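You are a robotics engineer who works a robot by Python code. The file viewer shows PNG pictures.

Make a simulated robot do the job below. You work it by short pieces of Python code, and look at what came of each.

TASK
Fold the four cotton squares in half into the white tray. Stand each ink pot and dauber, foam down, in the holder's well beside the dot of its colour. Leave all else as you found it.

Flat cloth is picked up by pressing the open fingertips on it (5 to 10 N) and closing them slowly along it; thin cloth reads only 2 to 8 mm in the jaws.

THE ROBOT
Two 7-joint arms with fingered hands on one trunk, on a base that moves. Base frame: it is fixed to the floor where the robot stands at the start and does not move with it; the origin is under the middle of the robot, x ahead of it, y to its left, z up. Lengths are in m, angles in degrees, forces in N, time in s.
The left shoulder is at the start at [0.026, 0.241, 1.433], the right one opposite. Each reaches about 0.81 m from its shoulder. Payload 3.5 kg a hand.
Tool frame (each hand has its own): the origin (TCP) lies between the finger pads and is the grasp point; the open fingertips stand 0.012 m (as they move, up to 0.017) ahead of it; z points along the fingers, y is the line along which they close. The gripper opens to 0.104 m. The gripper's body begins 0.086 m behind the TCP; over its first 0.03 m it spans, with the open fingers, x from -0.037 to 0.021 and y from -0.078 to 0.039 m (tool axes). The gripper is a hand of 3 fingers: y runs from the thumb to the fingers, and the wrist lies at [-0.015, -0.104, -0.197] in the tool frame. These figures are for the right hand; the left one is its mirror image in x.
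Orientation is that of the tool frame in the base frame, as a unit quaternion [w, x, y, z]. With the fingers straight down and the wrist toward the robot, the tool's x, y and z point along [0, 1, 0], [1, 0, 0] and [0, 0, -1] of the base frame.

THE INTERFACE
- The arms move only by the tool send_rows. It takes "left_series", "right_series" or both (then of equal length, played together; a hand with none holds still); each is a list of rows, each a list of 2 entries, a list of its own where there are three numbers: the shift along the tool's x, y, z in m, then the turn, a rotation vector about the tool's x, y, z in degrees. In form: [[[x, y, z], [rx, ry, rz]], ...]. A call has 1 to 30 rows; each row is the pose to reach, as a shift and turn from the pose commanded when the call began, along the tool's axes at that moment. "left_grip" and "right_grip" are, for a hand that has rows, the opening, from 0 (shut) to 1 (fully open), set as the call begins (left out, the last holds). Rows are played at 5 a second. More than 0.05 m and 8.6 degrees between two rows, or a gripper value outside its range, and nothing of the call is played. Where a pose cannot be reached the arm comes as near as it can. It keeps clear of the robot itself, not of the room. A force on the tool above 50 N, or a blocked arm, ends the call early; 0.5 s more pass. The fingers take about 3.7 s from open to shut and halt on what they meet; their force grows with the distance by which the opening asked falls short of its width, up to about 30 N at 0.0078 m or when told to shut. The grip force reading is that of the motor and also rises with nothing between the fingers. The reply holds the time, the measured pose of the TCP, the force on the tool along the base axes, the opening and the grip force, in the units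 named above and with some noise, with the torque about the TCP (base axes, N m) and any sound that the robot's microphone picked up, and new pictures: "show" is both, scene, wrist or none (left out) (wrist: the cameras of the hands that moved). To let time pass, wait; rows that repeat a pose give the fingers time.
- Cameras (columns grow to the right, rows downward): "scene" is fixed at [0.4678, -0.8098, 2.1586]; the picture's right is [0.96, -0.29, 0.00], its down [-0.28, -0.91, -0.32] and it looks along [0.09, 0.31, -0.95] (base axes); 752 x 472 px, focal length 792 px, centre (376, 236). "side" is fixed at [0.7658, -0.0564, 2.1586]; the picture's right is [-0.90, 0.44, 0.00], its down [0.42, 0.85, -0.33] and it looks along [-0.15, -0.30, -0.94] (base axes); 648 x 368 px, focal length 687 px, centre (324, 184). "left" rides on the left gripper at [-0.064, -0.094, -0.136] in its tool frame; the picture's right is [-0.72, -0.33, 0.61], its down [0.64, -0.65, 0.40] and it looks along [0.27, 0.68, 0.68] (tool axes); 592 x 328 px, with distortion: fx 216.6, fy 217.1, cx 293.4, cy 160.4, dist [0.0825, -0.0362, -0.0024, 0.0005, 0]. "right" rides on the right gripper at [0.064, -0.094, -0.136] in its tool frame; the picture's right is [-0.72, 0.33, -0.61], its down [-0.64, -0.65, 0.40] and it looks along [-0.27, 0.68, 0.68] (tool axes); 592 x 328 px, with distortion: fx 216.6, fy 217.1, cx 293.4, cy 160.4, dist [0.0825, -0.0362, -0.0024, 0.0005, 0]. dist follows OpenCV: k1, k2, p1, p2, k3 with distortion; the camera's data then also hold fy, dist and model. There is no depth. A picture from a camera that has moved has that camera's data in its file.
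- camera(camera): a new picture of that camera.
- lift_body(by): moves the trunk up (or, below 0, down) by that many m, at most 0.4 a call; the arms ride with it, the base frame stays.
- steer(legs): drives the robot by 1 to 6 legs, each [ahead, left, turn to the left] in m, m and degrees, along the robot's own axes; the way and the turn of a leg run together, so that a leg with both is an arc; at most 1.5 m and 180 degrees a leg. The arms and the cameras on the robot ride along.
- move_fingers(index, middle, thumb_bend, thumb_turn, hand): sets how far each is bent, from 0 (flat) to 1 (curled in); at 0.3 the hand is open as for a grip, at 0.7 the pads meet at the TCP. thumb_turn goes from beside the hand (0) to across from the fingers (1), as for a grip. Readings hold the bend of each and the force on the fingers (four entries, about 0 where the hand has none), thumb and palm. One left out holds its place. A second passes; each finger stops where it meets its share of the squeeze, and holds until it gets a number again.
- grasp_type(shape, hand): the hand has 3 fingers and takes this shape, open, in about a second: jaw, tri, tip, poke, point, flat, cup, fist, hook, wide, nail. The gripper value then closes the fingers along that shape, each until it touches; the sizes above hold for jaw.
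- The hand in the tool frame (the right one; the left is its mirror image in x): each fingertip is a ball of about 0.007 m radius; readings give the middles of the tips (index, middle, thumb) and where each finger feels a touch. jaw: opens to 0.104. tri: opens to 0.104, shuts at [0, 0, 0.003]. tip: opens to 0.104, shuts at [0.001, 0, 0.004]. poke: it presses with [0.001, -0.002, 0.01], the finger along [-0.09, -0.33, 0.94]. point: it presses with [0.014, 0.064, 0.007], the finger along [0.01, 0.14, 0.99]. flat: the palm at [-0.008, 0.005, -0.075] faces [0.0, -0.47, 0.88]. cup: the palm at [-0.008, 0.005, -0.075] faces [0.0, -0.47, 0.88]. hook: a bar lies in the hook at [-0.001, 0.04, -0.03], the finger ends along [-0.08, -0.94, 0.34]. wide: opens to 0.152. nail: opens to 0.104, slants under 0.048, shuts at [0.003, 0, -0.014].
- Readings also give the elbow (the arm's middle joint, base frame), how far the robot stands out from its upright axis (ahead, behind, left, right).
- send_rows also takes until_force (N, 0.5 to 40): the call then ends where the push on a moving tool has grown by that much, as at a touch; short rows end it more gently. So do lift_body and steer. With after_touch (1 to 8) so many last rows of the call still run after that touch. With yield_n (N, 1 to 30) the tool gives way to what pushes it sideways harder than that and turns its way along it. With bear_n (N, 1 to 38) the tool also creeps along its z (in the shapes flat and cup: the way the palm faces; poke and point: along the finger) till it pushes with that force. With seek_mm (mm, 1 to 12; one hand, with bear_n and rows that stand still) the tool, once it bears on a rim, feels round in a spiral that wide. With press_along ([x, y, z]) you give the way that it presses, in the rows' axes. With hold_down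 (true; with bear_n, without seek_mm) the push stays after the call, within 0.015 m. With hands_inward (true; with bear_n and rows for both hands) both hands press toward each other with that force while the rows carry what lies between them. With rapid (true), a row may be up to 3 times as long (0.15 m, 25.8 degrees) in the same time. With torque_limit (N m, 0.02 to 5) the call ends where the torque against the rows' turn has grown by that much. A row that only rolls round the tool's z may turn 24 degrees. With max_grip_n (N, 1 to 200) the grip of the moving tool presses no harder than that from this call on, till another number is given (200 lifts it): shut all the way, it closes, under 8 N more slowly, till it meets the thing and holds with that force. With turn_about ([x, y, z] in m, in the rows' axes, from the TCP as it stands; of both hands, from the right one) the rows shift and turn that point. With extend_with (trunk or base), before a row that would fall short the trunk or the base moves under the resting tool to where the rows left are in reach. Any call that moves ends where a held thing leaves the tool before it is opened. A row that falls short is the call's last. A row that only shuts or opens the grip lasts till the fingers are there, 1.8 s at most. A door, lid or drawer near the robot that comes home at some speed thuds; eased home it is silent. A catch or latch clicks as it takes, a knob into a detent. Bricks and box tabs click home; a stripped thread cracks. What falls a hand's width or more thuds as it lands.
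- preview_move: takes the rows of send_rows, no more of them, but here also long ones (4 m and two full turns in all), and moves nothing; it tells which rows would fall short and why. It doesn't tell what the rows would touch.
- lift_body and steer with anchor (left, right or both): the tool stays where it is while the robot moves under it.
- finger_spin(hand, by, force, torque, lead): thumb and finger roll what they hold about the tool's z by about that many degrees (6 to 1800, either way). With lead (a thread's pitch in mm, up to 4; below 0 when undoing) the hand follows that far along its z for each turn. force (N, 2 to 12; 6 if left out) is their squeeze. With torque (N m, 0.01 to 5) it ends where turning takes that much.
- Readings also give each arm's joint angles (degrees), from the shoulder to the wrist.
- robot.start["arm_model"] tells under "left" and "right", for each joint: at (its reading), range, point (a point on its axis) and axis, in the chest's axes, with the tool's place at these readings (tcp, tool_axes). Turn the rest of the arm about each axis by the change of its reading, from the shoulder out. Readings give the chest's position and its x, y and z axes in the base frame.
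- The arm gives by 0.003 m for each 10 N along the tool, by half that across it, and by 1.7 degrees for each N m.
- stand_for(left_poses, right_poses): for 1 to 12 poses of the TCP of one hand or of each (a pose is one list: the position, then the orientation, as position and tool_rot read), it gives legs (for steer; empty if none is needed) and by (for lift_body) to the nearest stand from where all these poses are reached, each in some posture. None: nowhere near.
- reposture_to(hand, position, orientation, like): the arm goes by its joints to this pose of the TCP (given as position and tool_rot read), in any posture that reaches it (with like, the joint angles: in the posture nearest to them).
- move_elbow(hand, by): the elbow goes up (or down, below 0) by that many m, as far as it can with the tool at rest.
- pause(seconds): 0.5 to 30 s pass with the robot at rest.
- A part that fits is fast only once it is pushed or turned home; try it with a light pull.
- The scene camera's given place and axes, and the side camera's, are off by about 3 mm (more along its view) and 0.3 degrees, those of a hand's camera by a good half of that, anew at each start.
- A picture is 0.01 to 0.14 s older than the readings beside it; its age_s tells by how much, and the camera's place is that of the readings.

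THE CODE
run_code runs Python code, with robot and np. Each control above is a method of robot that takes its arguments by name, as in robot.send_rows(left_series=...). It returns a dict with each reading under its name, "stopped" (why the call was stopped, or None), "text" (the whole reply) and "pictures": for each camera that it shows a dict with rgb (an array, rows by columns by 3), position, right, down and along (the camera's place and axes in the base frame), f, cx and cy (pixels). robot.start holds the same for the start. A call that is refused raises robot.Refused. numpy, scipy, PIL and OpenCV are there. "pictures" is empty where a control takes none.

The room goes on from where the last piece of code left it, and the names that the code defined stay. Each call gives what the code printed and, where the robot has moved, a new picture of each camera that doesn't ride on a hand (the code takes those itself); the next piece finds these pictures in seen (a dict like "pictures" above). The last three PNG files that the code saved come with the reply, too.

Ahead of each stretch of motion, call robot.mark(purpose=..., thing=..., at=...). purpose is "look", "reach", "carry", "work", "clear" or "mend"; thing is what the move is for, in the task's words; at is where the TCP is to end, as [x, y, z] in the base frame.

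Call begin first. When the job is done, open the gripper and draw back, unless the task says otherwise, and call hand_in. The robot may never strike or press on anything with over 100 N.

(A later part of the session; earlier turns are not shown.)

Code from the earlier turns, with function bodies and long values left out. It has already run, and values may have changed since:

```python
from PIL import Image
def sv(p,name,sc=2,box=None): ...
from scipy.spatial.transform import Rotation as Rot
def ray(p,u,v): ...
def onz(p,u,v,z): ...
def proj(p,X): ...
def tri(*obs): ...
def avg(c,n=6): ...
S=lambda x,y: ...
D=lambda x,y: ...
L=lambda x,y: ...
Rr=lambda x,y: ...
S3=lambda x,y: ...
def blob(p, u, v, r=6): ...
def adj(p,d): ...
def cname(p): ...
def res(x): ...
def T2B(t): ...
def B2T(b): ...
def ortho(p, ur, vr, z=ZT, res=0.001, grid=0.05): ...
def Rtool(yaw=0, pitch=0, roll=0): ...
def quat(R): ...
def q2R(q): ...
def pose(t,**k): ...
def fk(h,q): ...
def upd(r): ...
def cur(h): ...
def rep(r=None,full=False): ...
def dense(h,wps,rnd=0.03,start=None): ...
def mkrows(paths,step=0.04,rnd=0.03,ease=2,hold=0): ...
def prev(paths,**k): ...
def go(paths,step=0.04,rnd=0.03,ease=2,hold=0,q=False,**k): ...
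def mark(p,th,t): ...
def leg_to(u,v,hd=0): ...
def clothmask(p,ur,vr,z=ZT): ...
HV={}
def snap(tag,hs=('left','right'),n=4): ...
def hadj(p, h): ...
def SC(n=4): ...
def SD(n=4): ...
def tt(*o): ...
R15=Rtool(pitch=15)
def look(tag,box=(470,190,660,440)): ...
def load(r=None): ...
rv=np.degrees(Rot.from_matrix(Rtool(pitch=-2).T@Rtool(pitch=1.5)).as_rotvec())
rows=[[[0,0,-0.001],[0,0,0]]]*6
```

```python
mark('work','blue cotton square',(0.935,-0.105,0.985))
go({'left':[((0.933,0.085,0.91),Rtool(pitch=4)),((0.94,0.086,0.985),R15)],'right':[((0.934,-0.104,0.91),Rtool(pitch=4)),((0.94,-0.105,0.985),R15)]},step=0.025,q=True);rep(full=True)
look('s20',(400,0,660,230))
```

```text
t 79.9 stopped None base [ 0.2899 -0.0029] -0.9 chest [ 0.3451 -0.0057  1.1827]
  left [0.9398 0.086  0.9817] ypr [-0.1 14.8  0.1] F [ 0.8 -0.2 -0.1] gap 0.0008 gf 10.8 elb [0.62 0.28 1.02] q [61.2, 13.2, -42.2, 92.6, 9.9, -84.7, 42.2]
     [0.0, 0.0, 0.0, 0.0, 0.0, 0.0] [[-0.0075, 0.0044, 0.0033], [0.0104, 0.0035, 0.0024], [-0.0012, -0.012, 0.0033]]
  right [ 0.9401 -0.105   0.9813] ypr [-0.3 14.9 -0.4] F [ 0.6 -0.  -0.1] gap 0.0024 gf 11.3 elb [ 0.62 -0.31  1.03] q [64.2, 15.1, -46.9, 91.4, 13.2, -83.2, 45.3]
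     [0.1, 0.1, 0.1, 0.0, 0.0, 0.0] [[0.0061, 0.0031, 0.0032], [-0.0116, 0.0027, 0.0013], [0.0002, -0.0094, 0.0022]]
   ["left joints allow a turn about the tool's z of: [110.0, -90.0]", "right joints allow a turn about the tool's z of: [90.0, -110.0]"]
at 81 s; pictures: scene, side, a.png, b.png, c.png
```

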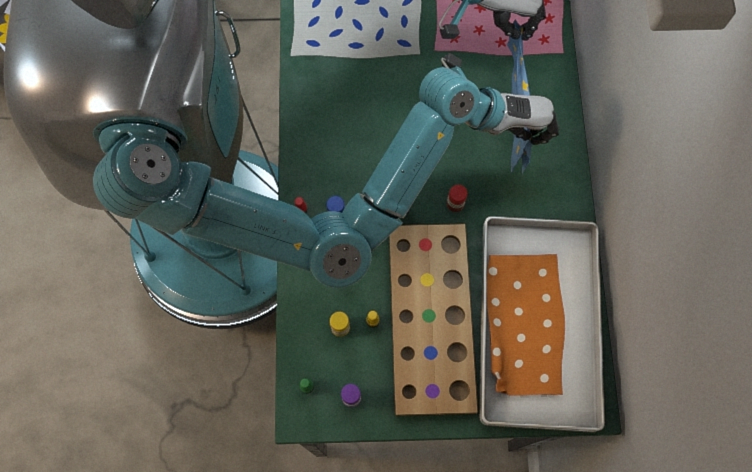

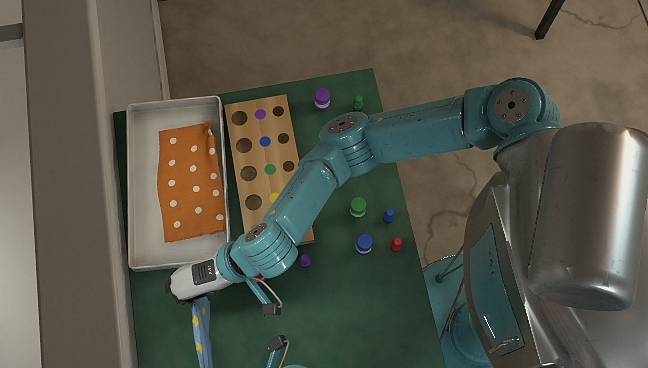

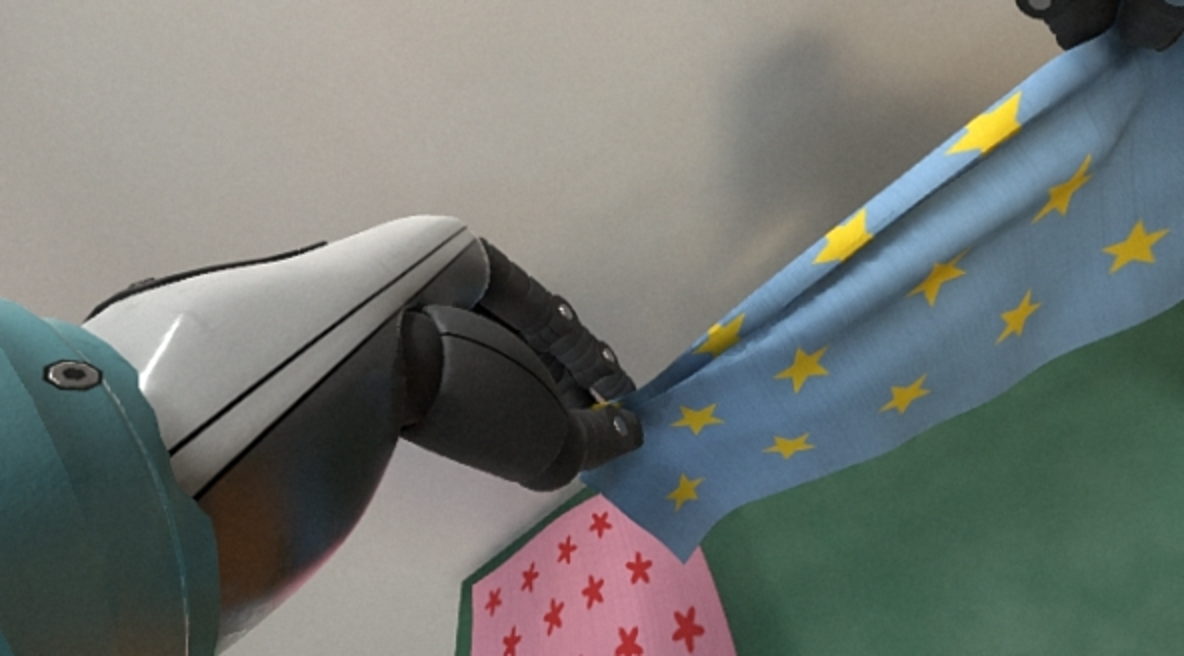

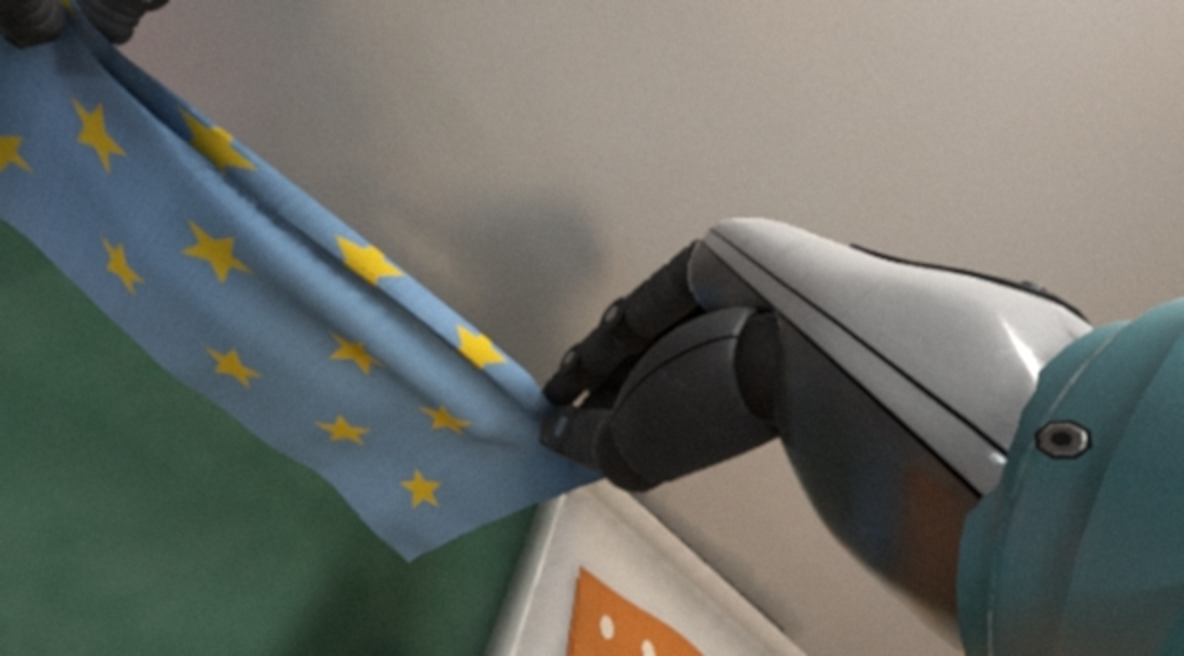

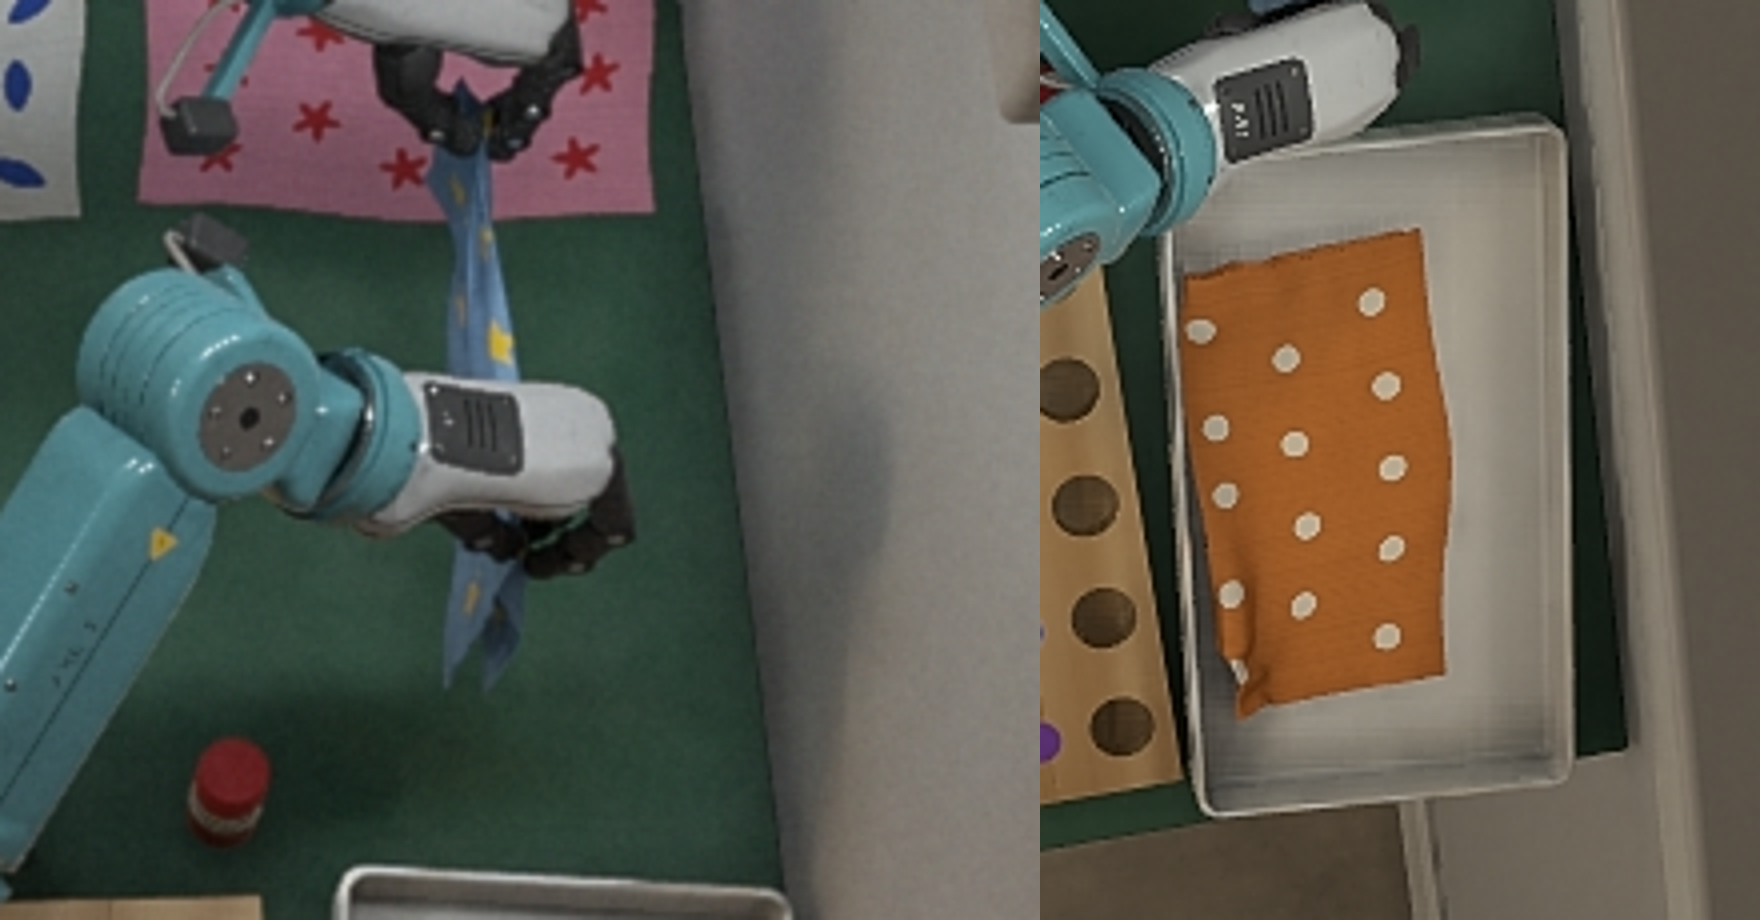

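```python
pl=hadj(HV['s20','left'],'left');pr=hadj(HV['s20','right'],'right');ps=SC(1)
print('r near corner',tt((pr,409/2,562/2),(ps,400+447/4,690/4)))
print('stars',tt((pl,1018/2,316/2),(pr,232/2,367/2)),tt((pl,905/2,396/2),(pr,120/2,266/2)))
o,d=ray(pl,686/2,562/2);o=B2T(o);d=B2T(d);print([o+d*(uu-o[0])/d[0] for uu in(0.92,0.93,0.94)])
mark('carry','blue cotton square',(0.93,-0.47,0.98))
r=upd(robot.steer(legs=[leg_to(0.29,-0.335,-4.5)]));rep(full=True)
```

```text
r near corner (array([ 0.9261, -0.1175,  0.8463]), [0.0019, 0.0019])
stars (array([ 0.8799, -0.0178,  0.9803]), [0.0013, 0.0013]) (array([0.8789, 0.0091, 0.9849]), [0.0017, 0.0017])
[array([0.92  , 0.1164, 0.8969]), array([0.93  , 0.1254, 0.8787]), array([0.94  , 0.1344, 0.8606])]
t 84.0 stopped None base [ 0.2913 -0.3327] -4.1 chest [ 0.3459 -0.3372  1.1827]
  left [ 0.9456 -0.2816  0.9814] ypr [-3.4 14.9  0. ] F [ 0.3  0.2 -0.1] gap 0.0008 gf 10.8 elb [ 0.64 -0.07  1.02] q [61.2, 13.1, -42.2, 92.3, 9.9, -84.6, 42.1]
     [0.0, 0.1, 0.0, 0.0, 0.1, 0.1] [[-0.0075, 0.0044, 0.0033], [0.0104, 0.0035, 0.0024], [-0.0012, -0.012, 0.0033]]
  right [ 0.934  -0.4719  0.9809] ypr [-3.7 14.8 -0.4] F [-0.3 -0.5  0.3] gap 0.0024 gf 11.2 elb [ 0.6  -0.65  1.03] q [64.2, 15.0, -46.9, 91.3, 13.2, -83.2, 45.2]
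     [0.0, 0.0, 0.1, 0.0, 0.0, 0.0] [[0.0061, 0.0031, 0.0032], [-0.0116, 0.0027, 0.0013], [0.0002, -0.0094, 0.0022]]
at 84 s; pictures: scene, side
```

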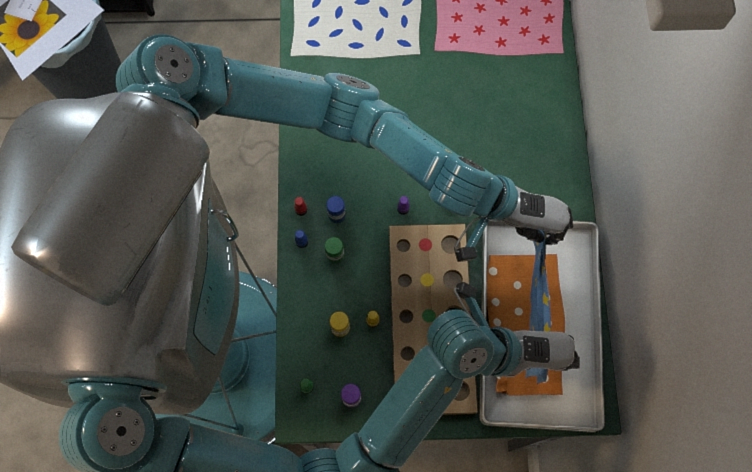

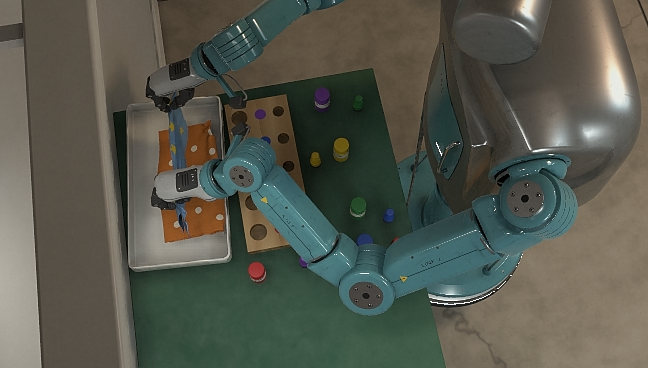

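```python
TC=np.array([0.961,-0.381]);TY=-4.5
def trp(a,z,pitch,half=0.096,dv=0.0,roll=0,yw=0):
    c,s=np.cos(np.radians(TY)),np.sin(np.radians(TY));o={}
    for h,b,k in(('left',half+dv,1),('right',-half+dv,-1)):
        o[h]=((TC[0]+c*a-s*b,TC[1]+s*a+c*b,z),Rtool(yaw=TY-k*yw,pitch=pitch,roll=k*roll))
    return o
def seq(*ws): return {h:[w[h] for w in ws] for h in('left','right')}
pa=seq(trp(0.072,0.965,20),trp(0.075,0.925,20),trp(0.02,0.888,18))
r=prev(pa,step=0.02,rnd=0.02)
if 'every row is in reach' in r['text']:
    mark('work','blue cotton square',trp(-0.035,0.84,14)['right'][0])
    go(pa,step=0.02,rnd=0.02,q=True);rep(full=True);look('s21')
```

```text
every row is in reach
left fingertips at the last pose, as now bent (base frame): [[0.882, -0.543, 0.885], [0.887, -0.527, 0.886], [0.87, -0.533, 0.882]]
right fingertips at the last pose, as now bent (base frame): [[0.82, -0.712, 0.886], [0.814, -0.727, 0.887], [0.807, -0.713, 0.883]]
t 87.4 stopped None base [ 0.2913 -0.3332] -4.1 chest [ 0.3458 -0.3376  1.183 ]
  left [ 0.9882 -0.2873  0.8883] ypr [-4.5 18.1  0.1] F [ 1.  -1.1  0.1] gap 0.0004 gf 11.3 elb [ 0.62 -0.08  0.99] q [56.2, 10.6, -45.1, 75.4, 2.8, -62.5, 44.4]
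     [0.0, 0.1, 0.1, 0.0, 0.0, 0.1] [[-0.0064, 0.0041, 0.0033], [0.0104, 0.0035, 0.0024], [-0.0012, -0.012, 0.0033]]
  right [ 0.9734 -0.4785  0.8877] ypr [-4.2 18.1 -0.1] F [ 0.2 -0.3  0.9] gap 0.0024 gf 11.2 elb [ 0.59 -0.64  1.  ] q [58.3, 12.7, -49.7, 75.8, 4.4, -63.0, 48.8]
     [0.1, 0.0, 0.1, 0.0, 0.0, 0.0] [[0.0061, 0.0031, 0.0032], [-0.0116, 0.0027, 0.0013], [0.0002, -0.0094, 0.0022]]
   ["left joints allow a turn about the tool's z of: [90.0, -70.0]", "right joints allow a turn about the tool's z of: [70.0, -90.0]"]
at 87 s; pictures: scene, side, a.png, b.png, c.png
```

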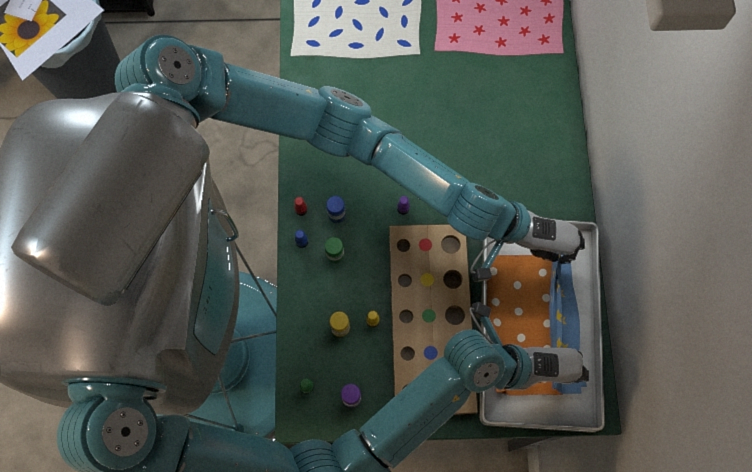

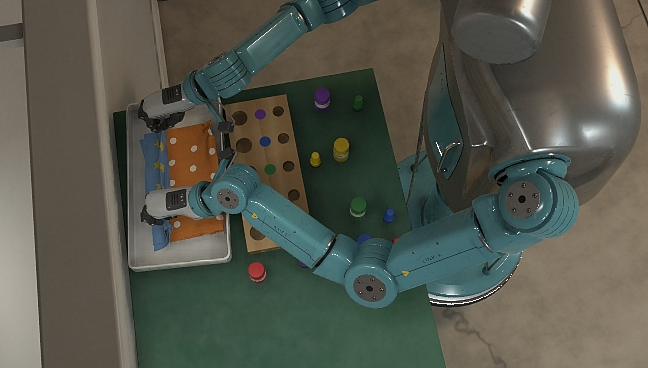

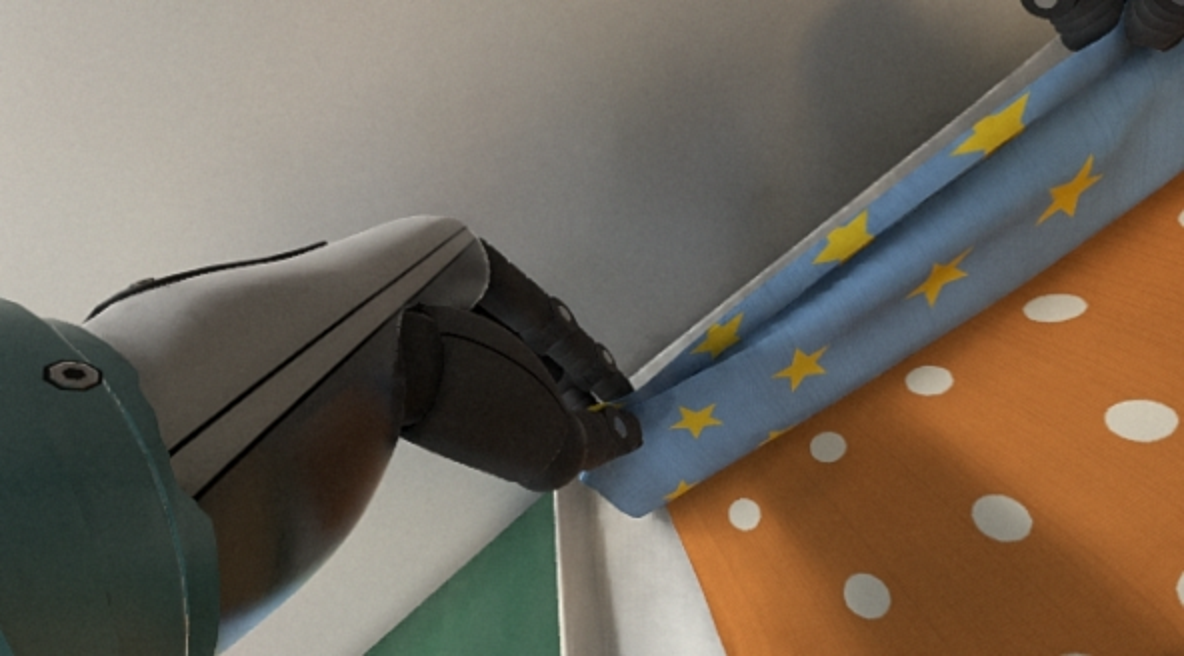

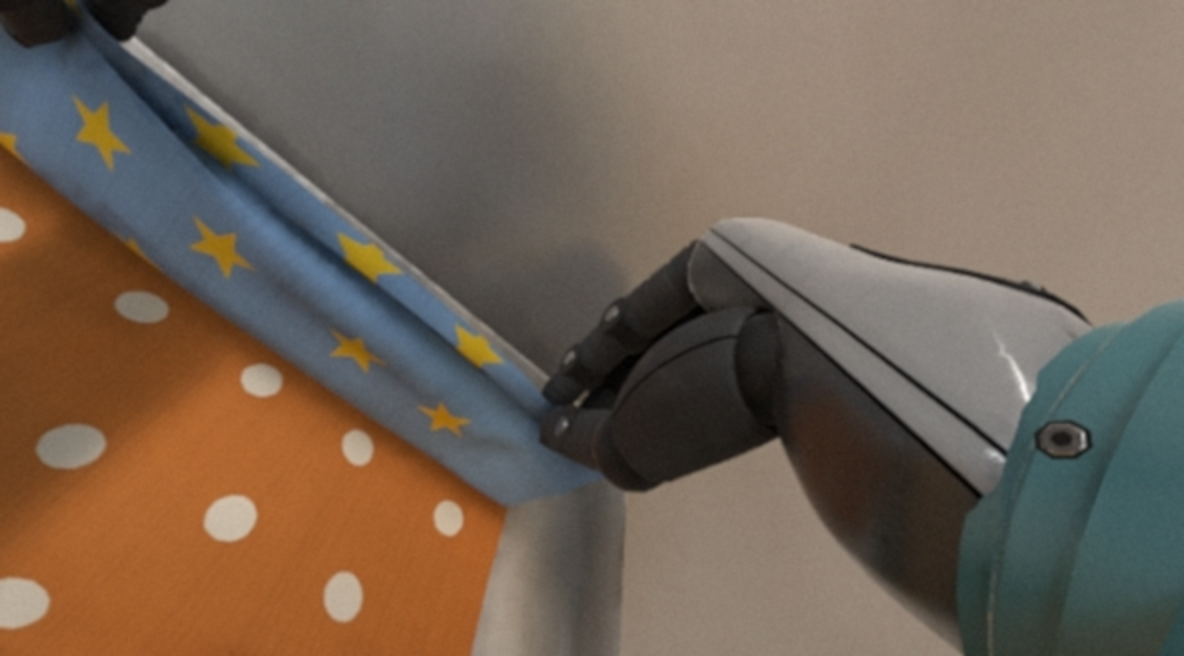

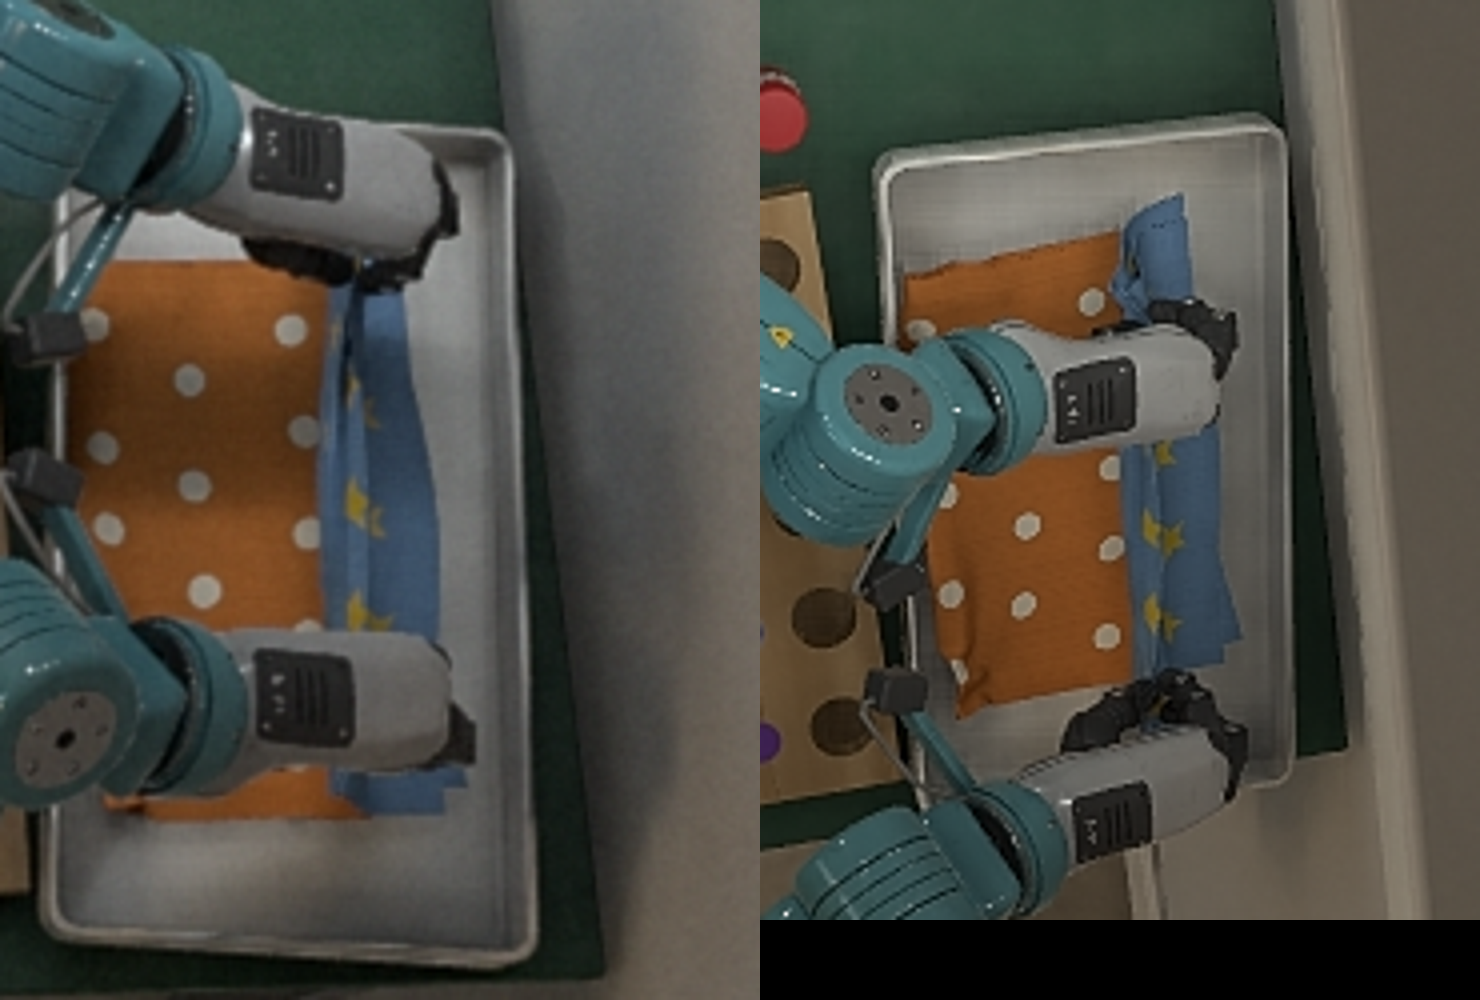

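```python
go(seq(trp(-0.015,0.862,18),trp(-0.042,0.839,16)),step=0.018,ease=1,rnd=0.02,q=True);rep(full=True);look('s22')
```

```text
t 89.0 stopped None base [ 0.2913 -0.3332] -4.1 chest [ 0.3458 -0.3376  1.183 ]
  left [ 0.9268 -0.2817  0.8391] ypr [-4.4 16.1 -0.1] F [ 0.3 -0.5  0.1] gap 0.0004 gf 11.2 elb [ 0.58 -0.06  0.95] q [45.3, 14.6, -46.0, 87.9, -1.7, -66.0, 48.2]
     [0.0, 0.0, 0.0, 0.0, 0.0, 0.0] [[-0.0064, 0.0041, 0.0033], [0.0104, 0.0035, 0.0024], [-0.0012, -0.012, 0.0033]]
  right [ 0.9119 -0.4732  0.839 ] ypr [-4.6 16.1  0.1] F [0.5 0.2 0.8] gap 0.0024 gf 11.0 elb [ 0.55 -0.66  0.96] q [47.9, 16.4, -50.8, 88.0, -0.9, -67.2, 53.3]
     [0.0, 0.0, 0.0, 0.0, 0.0, 0.1] [[0.0061, 0.0031, 0.0032], [-0.0116, 0.0027, 0.0013], [0.0002, -0.0094, 0.0022]]
   ["left joints allow a turn about the tool's z of: [110.0, -100.0]", "right joints allow a turn about the tool's z of: [100.0, -120.0]"]
at 89 s; pictures: scene, side, a.png, b.png, c.png
```

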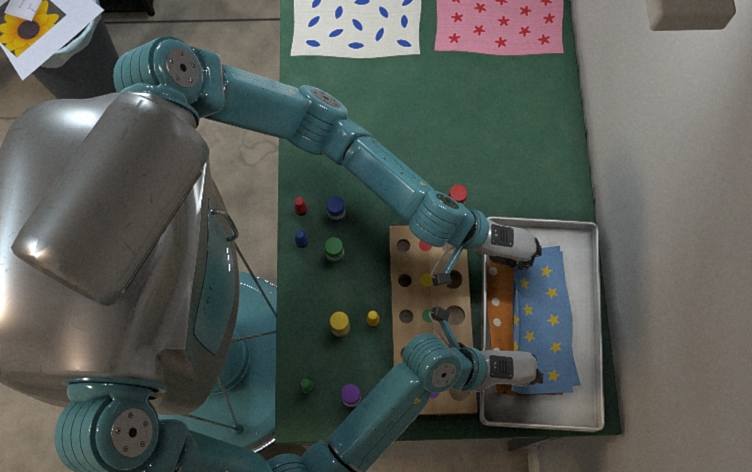

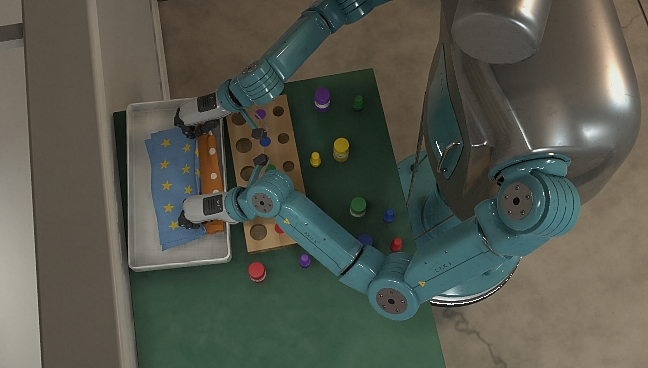

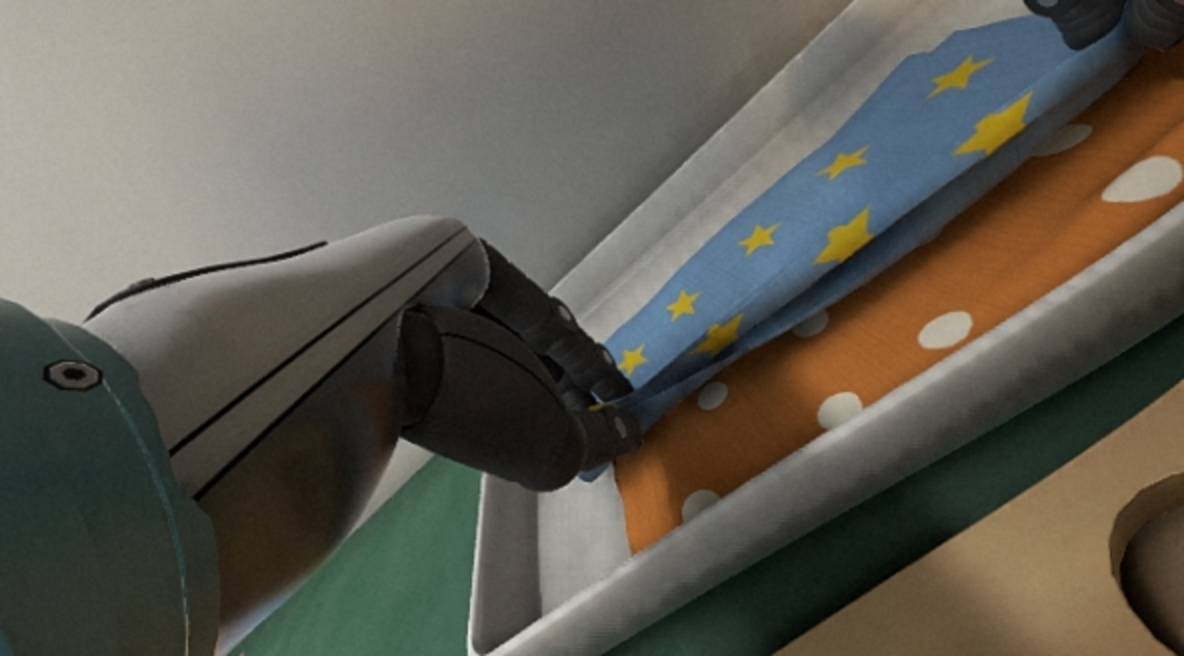

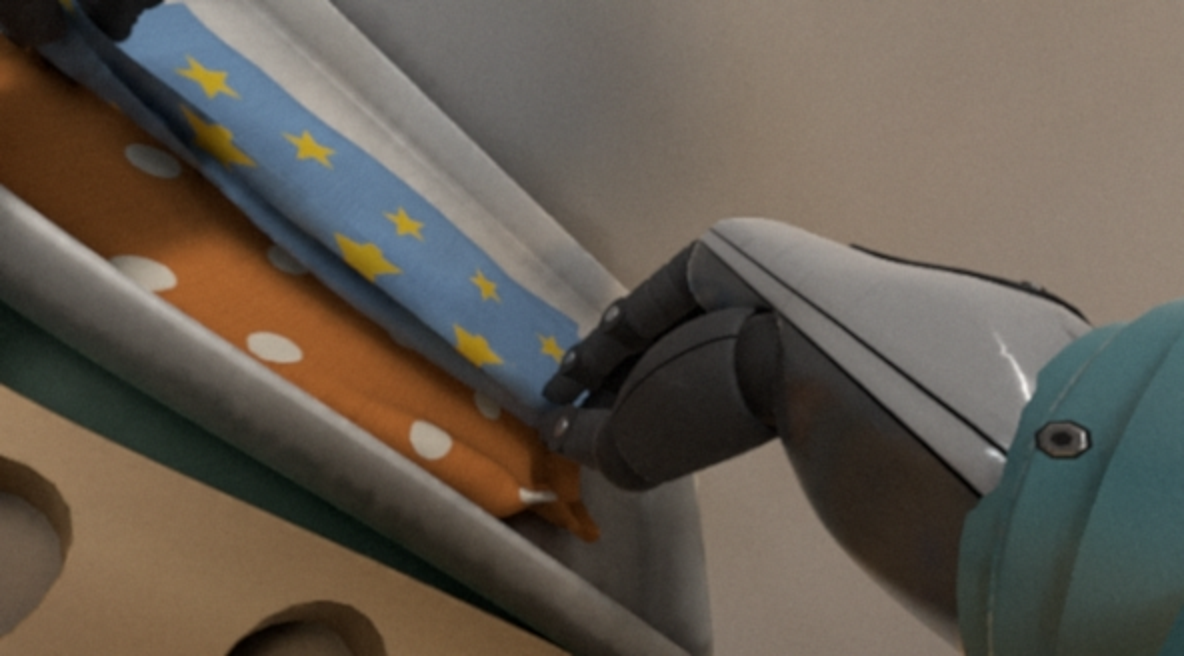

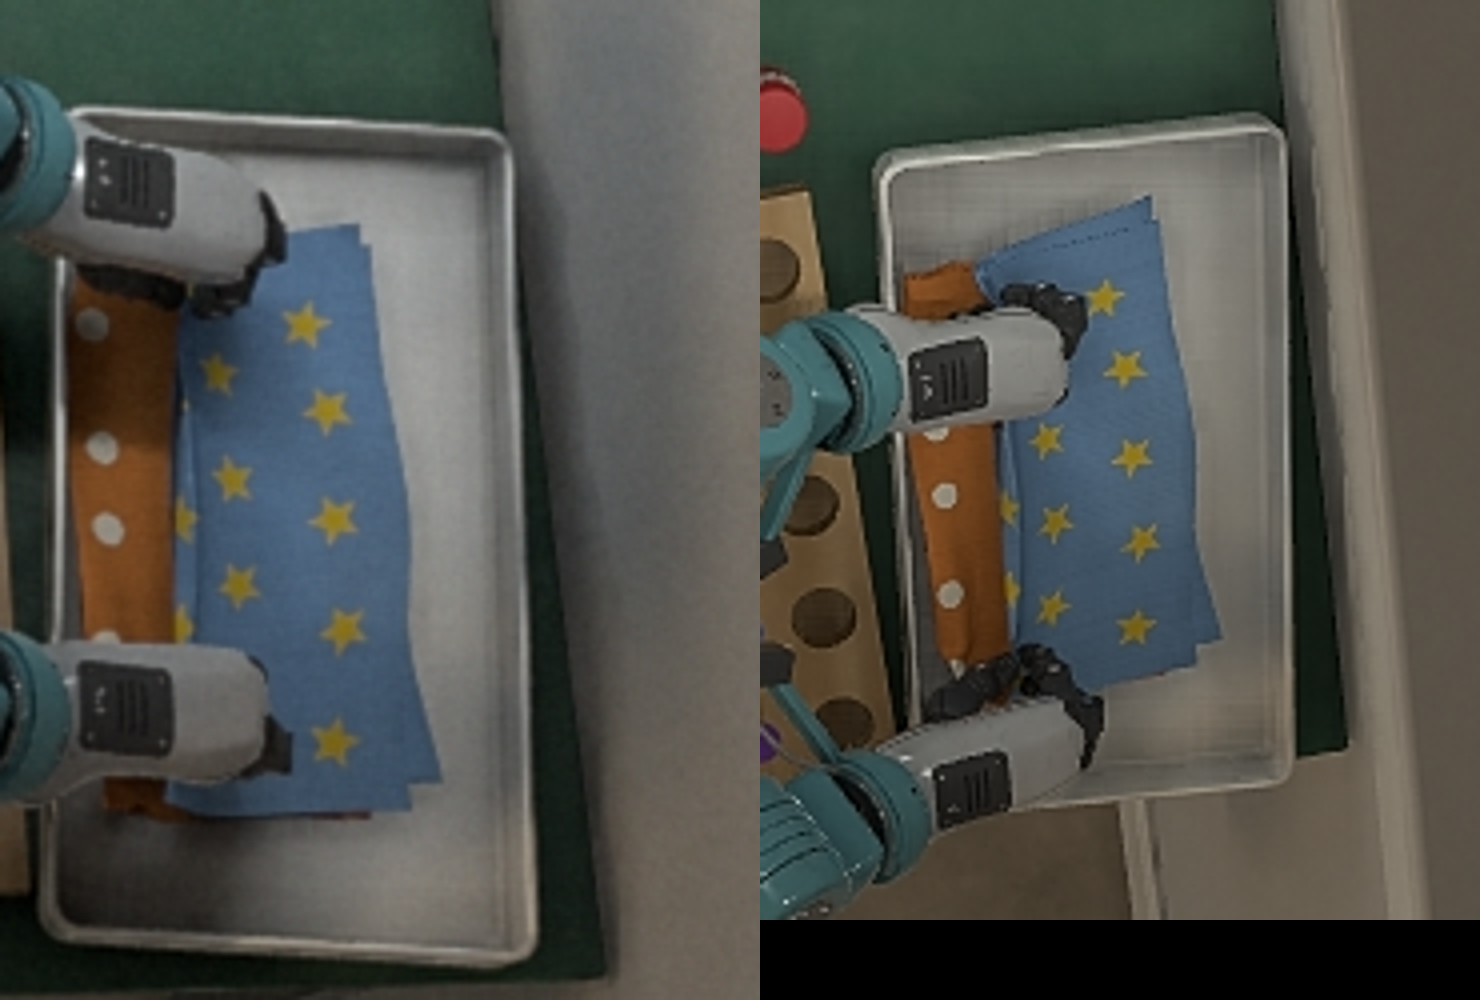

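```python
mark('clear','blue cotton square',trp(-0.05,0.93,0)['right'][0])
go(seq(trp(-0.046,0.848,16),trp(-0.056,0.872,12),trp(-0.05,0.93,0)),step=0.016,ease=4,rnd=0.01,left_grip=0.58,right_grip=0.58,q=True);rep(full=True);look('s23')
```

```text
t 91.7 stopped None base [ 0.2913 -0.3332] -4.1 chest [ 0.3457 -0.3376  1.1834]
  left [ 0.9186 -0.2818  0.93  ] ypr [-4.8 -0.4 -0.1] F [0.3 0.1 0.1] gap 0.0596 gf 0.0 elb [ 0.63 -0.08  1.01] q [60.6, 10.8, -40.4, 85.3, 18.6, -90.2, 37.7]
     [0.0, 0.0, 0.0, 0.0, 0.0, 0.0] [[-0.0059, 0.0369, 0.0039], [0.0111, 0.0372, 0.004], [-0.0003, -0.0384, 0.003]]
  right [ 0.904  -0.4725  0.9304] ypr [-4.5 -0.   0.2] F [ 0.1 -0.6 -0.3] gap 0.0584 gf 0.0 elb [ 0.6  -0.64  1.02] q [62.6, 12.9, -44.7, 85.9, 20.9, -89.7, 42.4]
     [0.2, 0.0, 0.0, 0.0, 0.0, 0.0] [[0.0057, 0.0364, 0.0042], [-0.011, 0.037, 0.0042], [0.0012, -0.0377, 0.0025]]
   ["left joints allow a turn about the tool's z of: [90.0, -80.0]", "right joints allow a turn about the tool's z of: [80.0, -90.0]"]
at 92 s; pictures: scene, side, a.png, b.png, c.png
```

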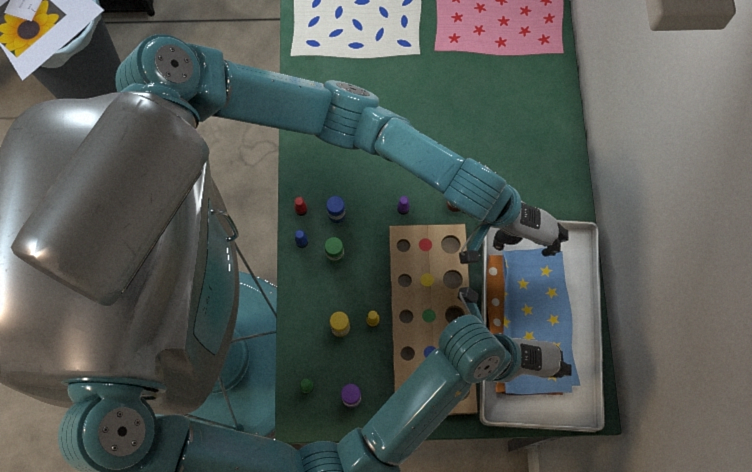

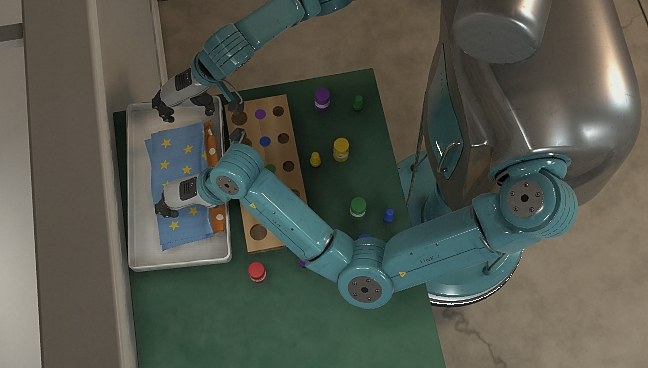

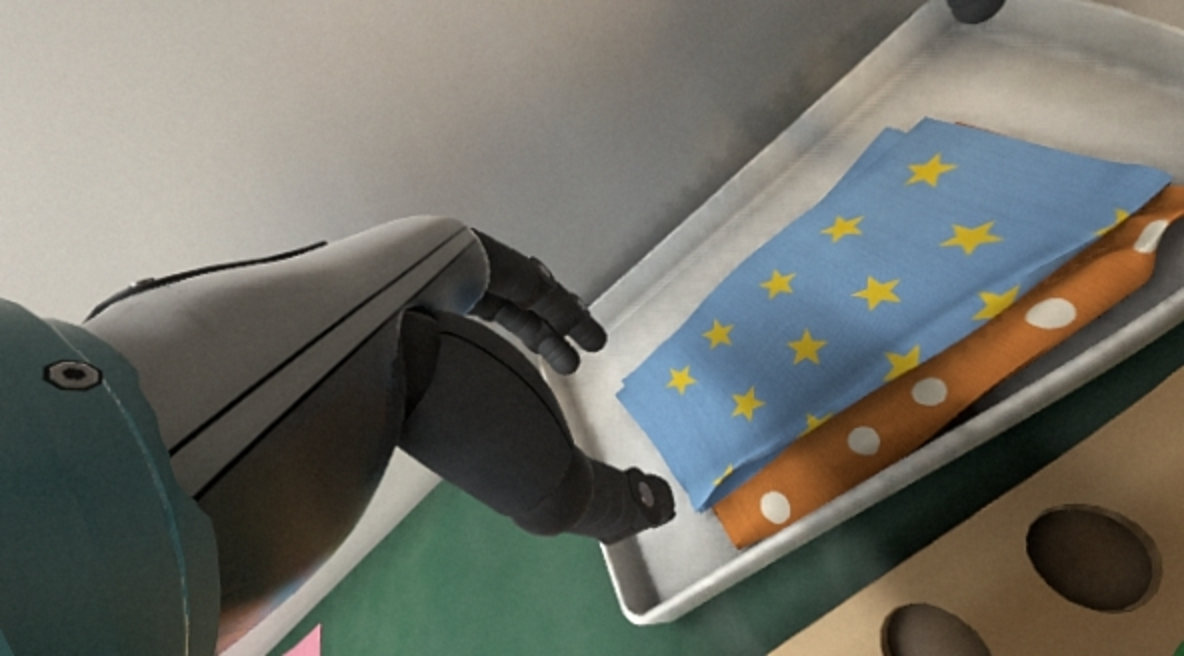

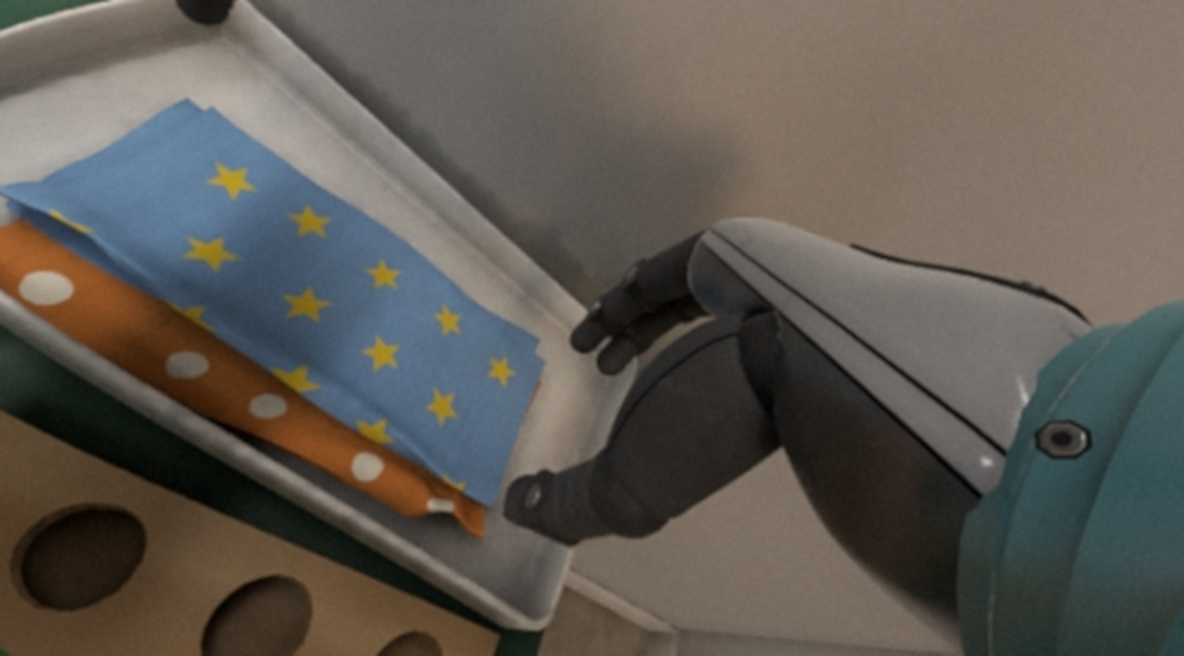

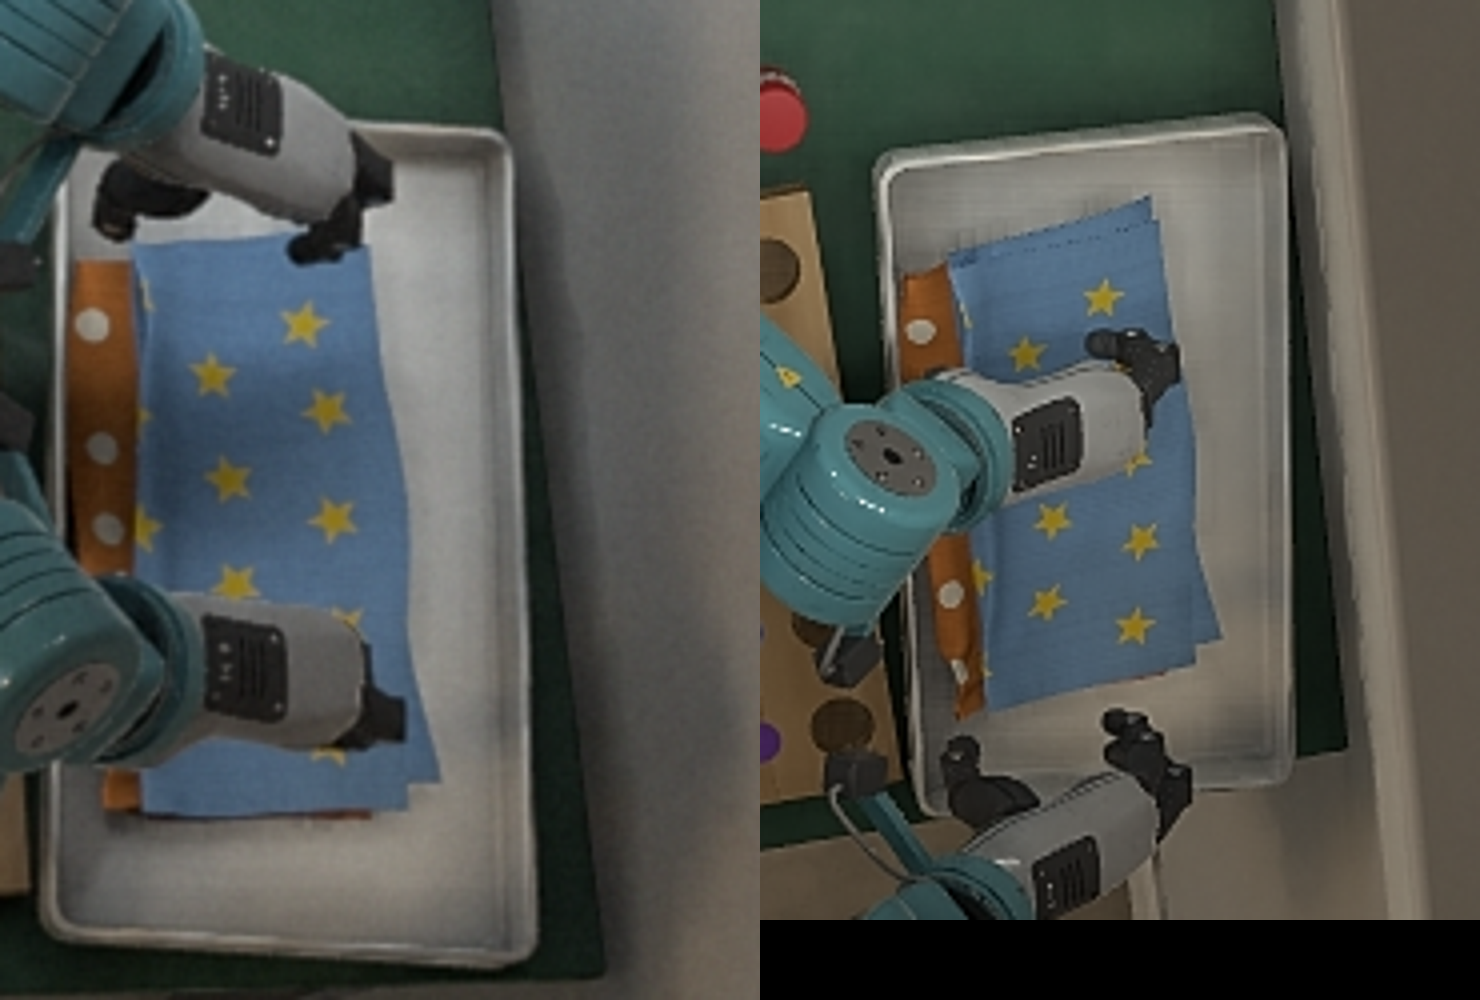

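```python
rep()
mark('reach','pink cotton square',(0.915,0.11,0.93))
r=upd(robot.steer(legs=[leg_to(0.283,0.10,10)]));rep()
snap('s24',n=3);pl=hadj(HV['s24','left'],'left');pr=hadj(HV['s24','right'],'right');ps=SC(3)
Image.fromarray(np.hstack([ortho(pl,(0.76,1.12),(0.1,0.46),z=0.802,res=0.0006),ortho(pr,(0.76,1.12),(0.1,0.46),z=0.802,res=0.0006)])).save('a.png')
Image.fromarray(ortho(ps,(0.82,1.12),(-0.6,-0.15),z=0.808,res=0.0005)).save('b.png')
Image.fromarray(np.hstack([ortho(hadj(HV['s2','left'],'left'),(0.48,0.84),(0.1,0.46),z=0.802,res=0.0006),ortho(hadj(HV['s1','left'],'left'),(0.48,0.84),(0.1,0.46),z=0.802,res=0.0006)])).save('c.png')
```

```text
t 91.7 stopped None base [ 0.2913 -0.3332] -4.1 chest [ 0.3457 -0.3376  1.1834]
  left [ 0.9186 -0.2818  0.93  ] ypr [-4.8 -0.4 -0.1] F [0.3 0.1 0.1] gap 0.0596 gf 0.0 elb [ 0.63 -0.08  1.01] q [60.6, 10.8, -40.4, 85.3, 18.6, -90.2, 37.7]
  right [ 0.904  -0.4725  0.9304] ypr [-4.5 -0.   0.2] F [ 0.1 -0.6 -0.3] gap 0.0584 gf 0.0 elb [ 0.6  -0.64  1.02] q [62.6, 12.9, -44.7, 85.9, 20.9, -89.7, 42.4]
   ["left joints allow a turn about the tool's z of: [90.0, -80.0]", "right joints allow a turn about the tool's z of: [80.0, -90.0]"]
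t 94.7 stopped None base [0.2878 0.0963] 9.9 chest [0.3375 0.104  1.1834]
  left [0.8805 0.2957 0.9297] ypr [ 9.  -0.2 -0.1] F [ 0.6 -0.3  0. ] gap 0.0596 gf 0.1 elb [0.56 0.42 1.01] q [60.5, 10.8, -40.4, 85.3, 18.5, -90.1, 37.7]
  right [0.9119 0.1067 0.9304] ypr [ 9.3 -0.   0.2] F [-0.6 -0.3 -0.2] gap 0.0584 gf 0.1 elb [ 0.66 -0.13  1.02] q [62.5, 12.9, -44.7, 85.9, 20.9, -89.7, 42.4]
at 95 s; pictures: scene, side, a.png, b.png, c.png
```

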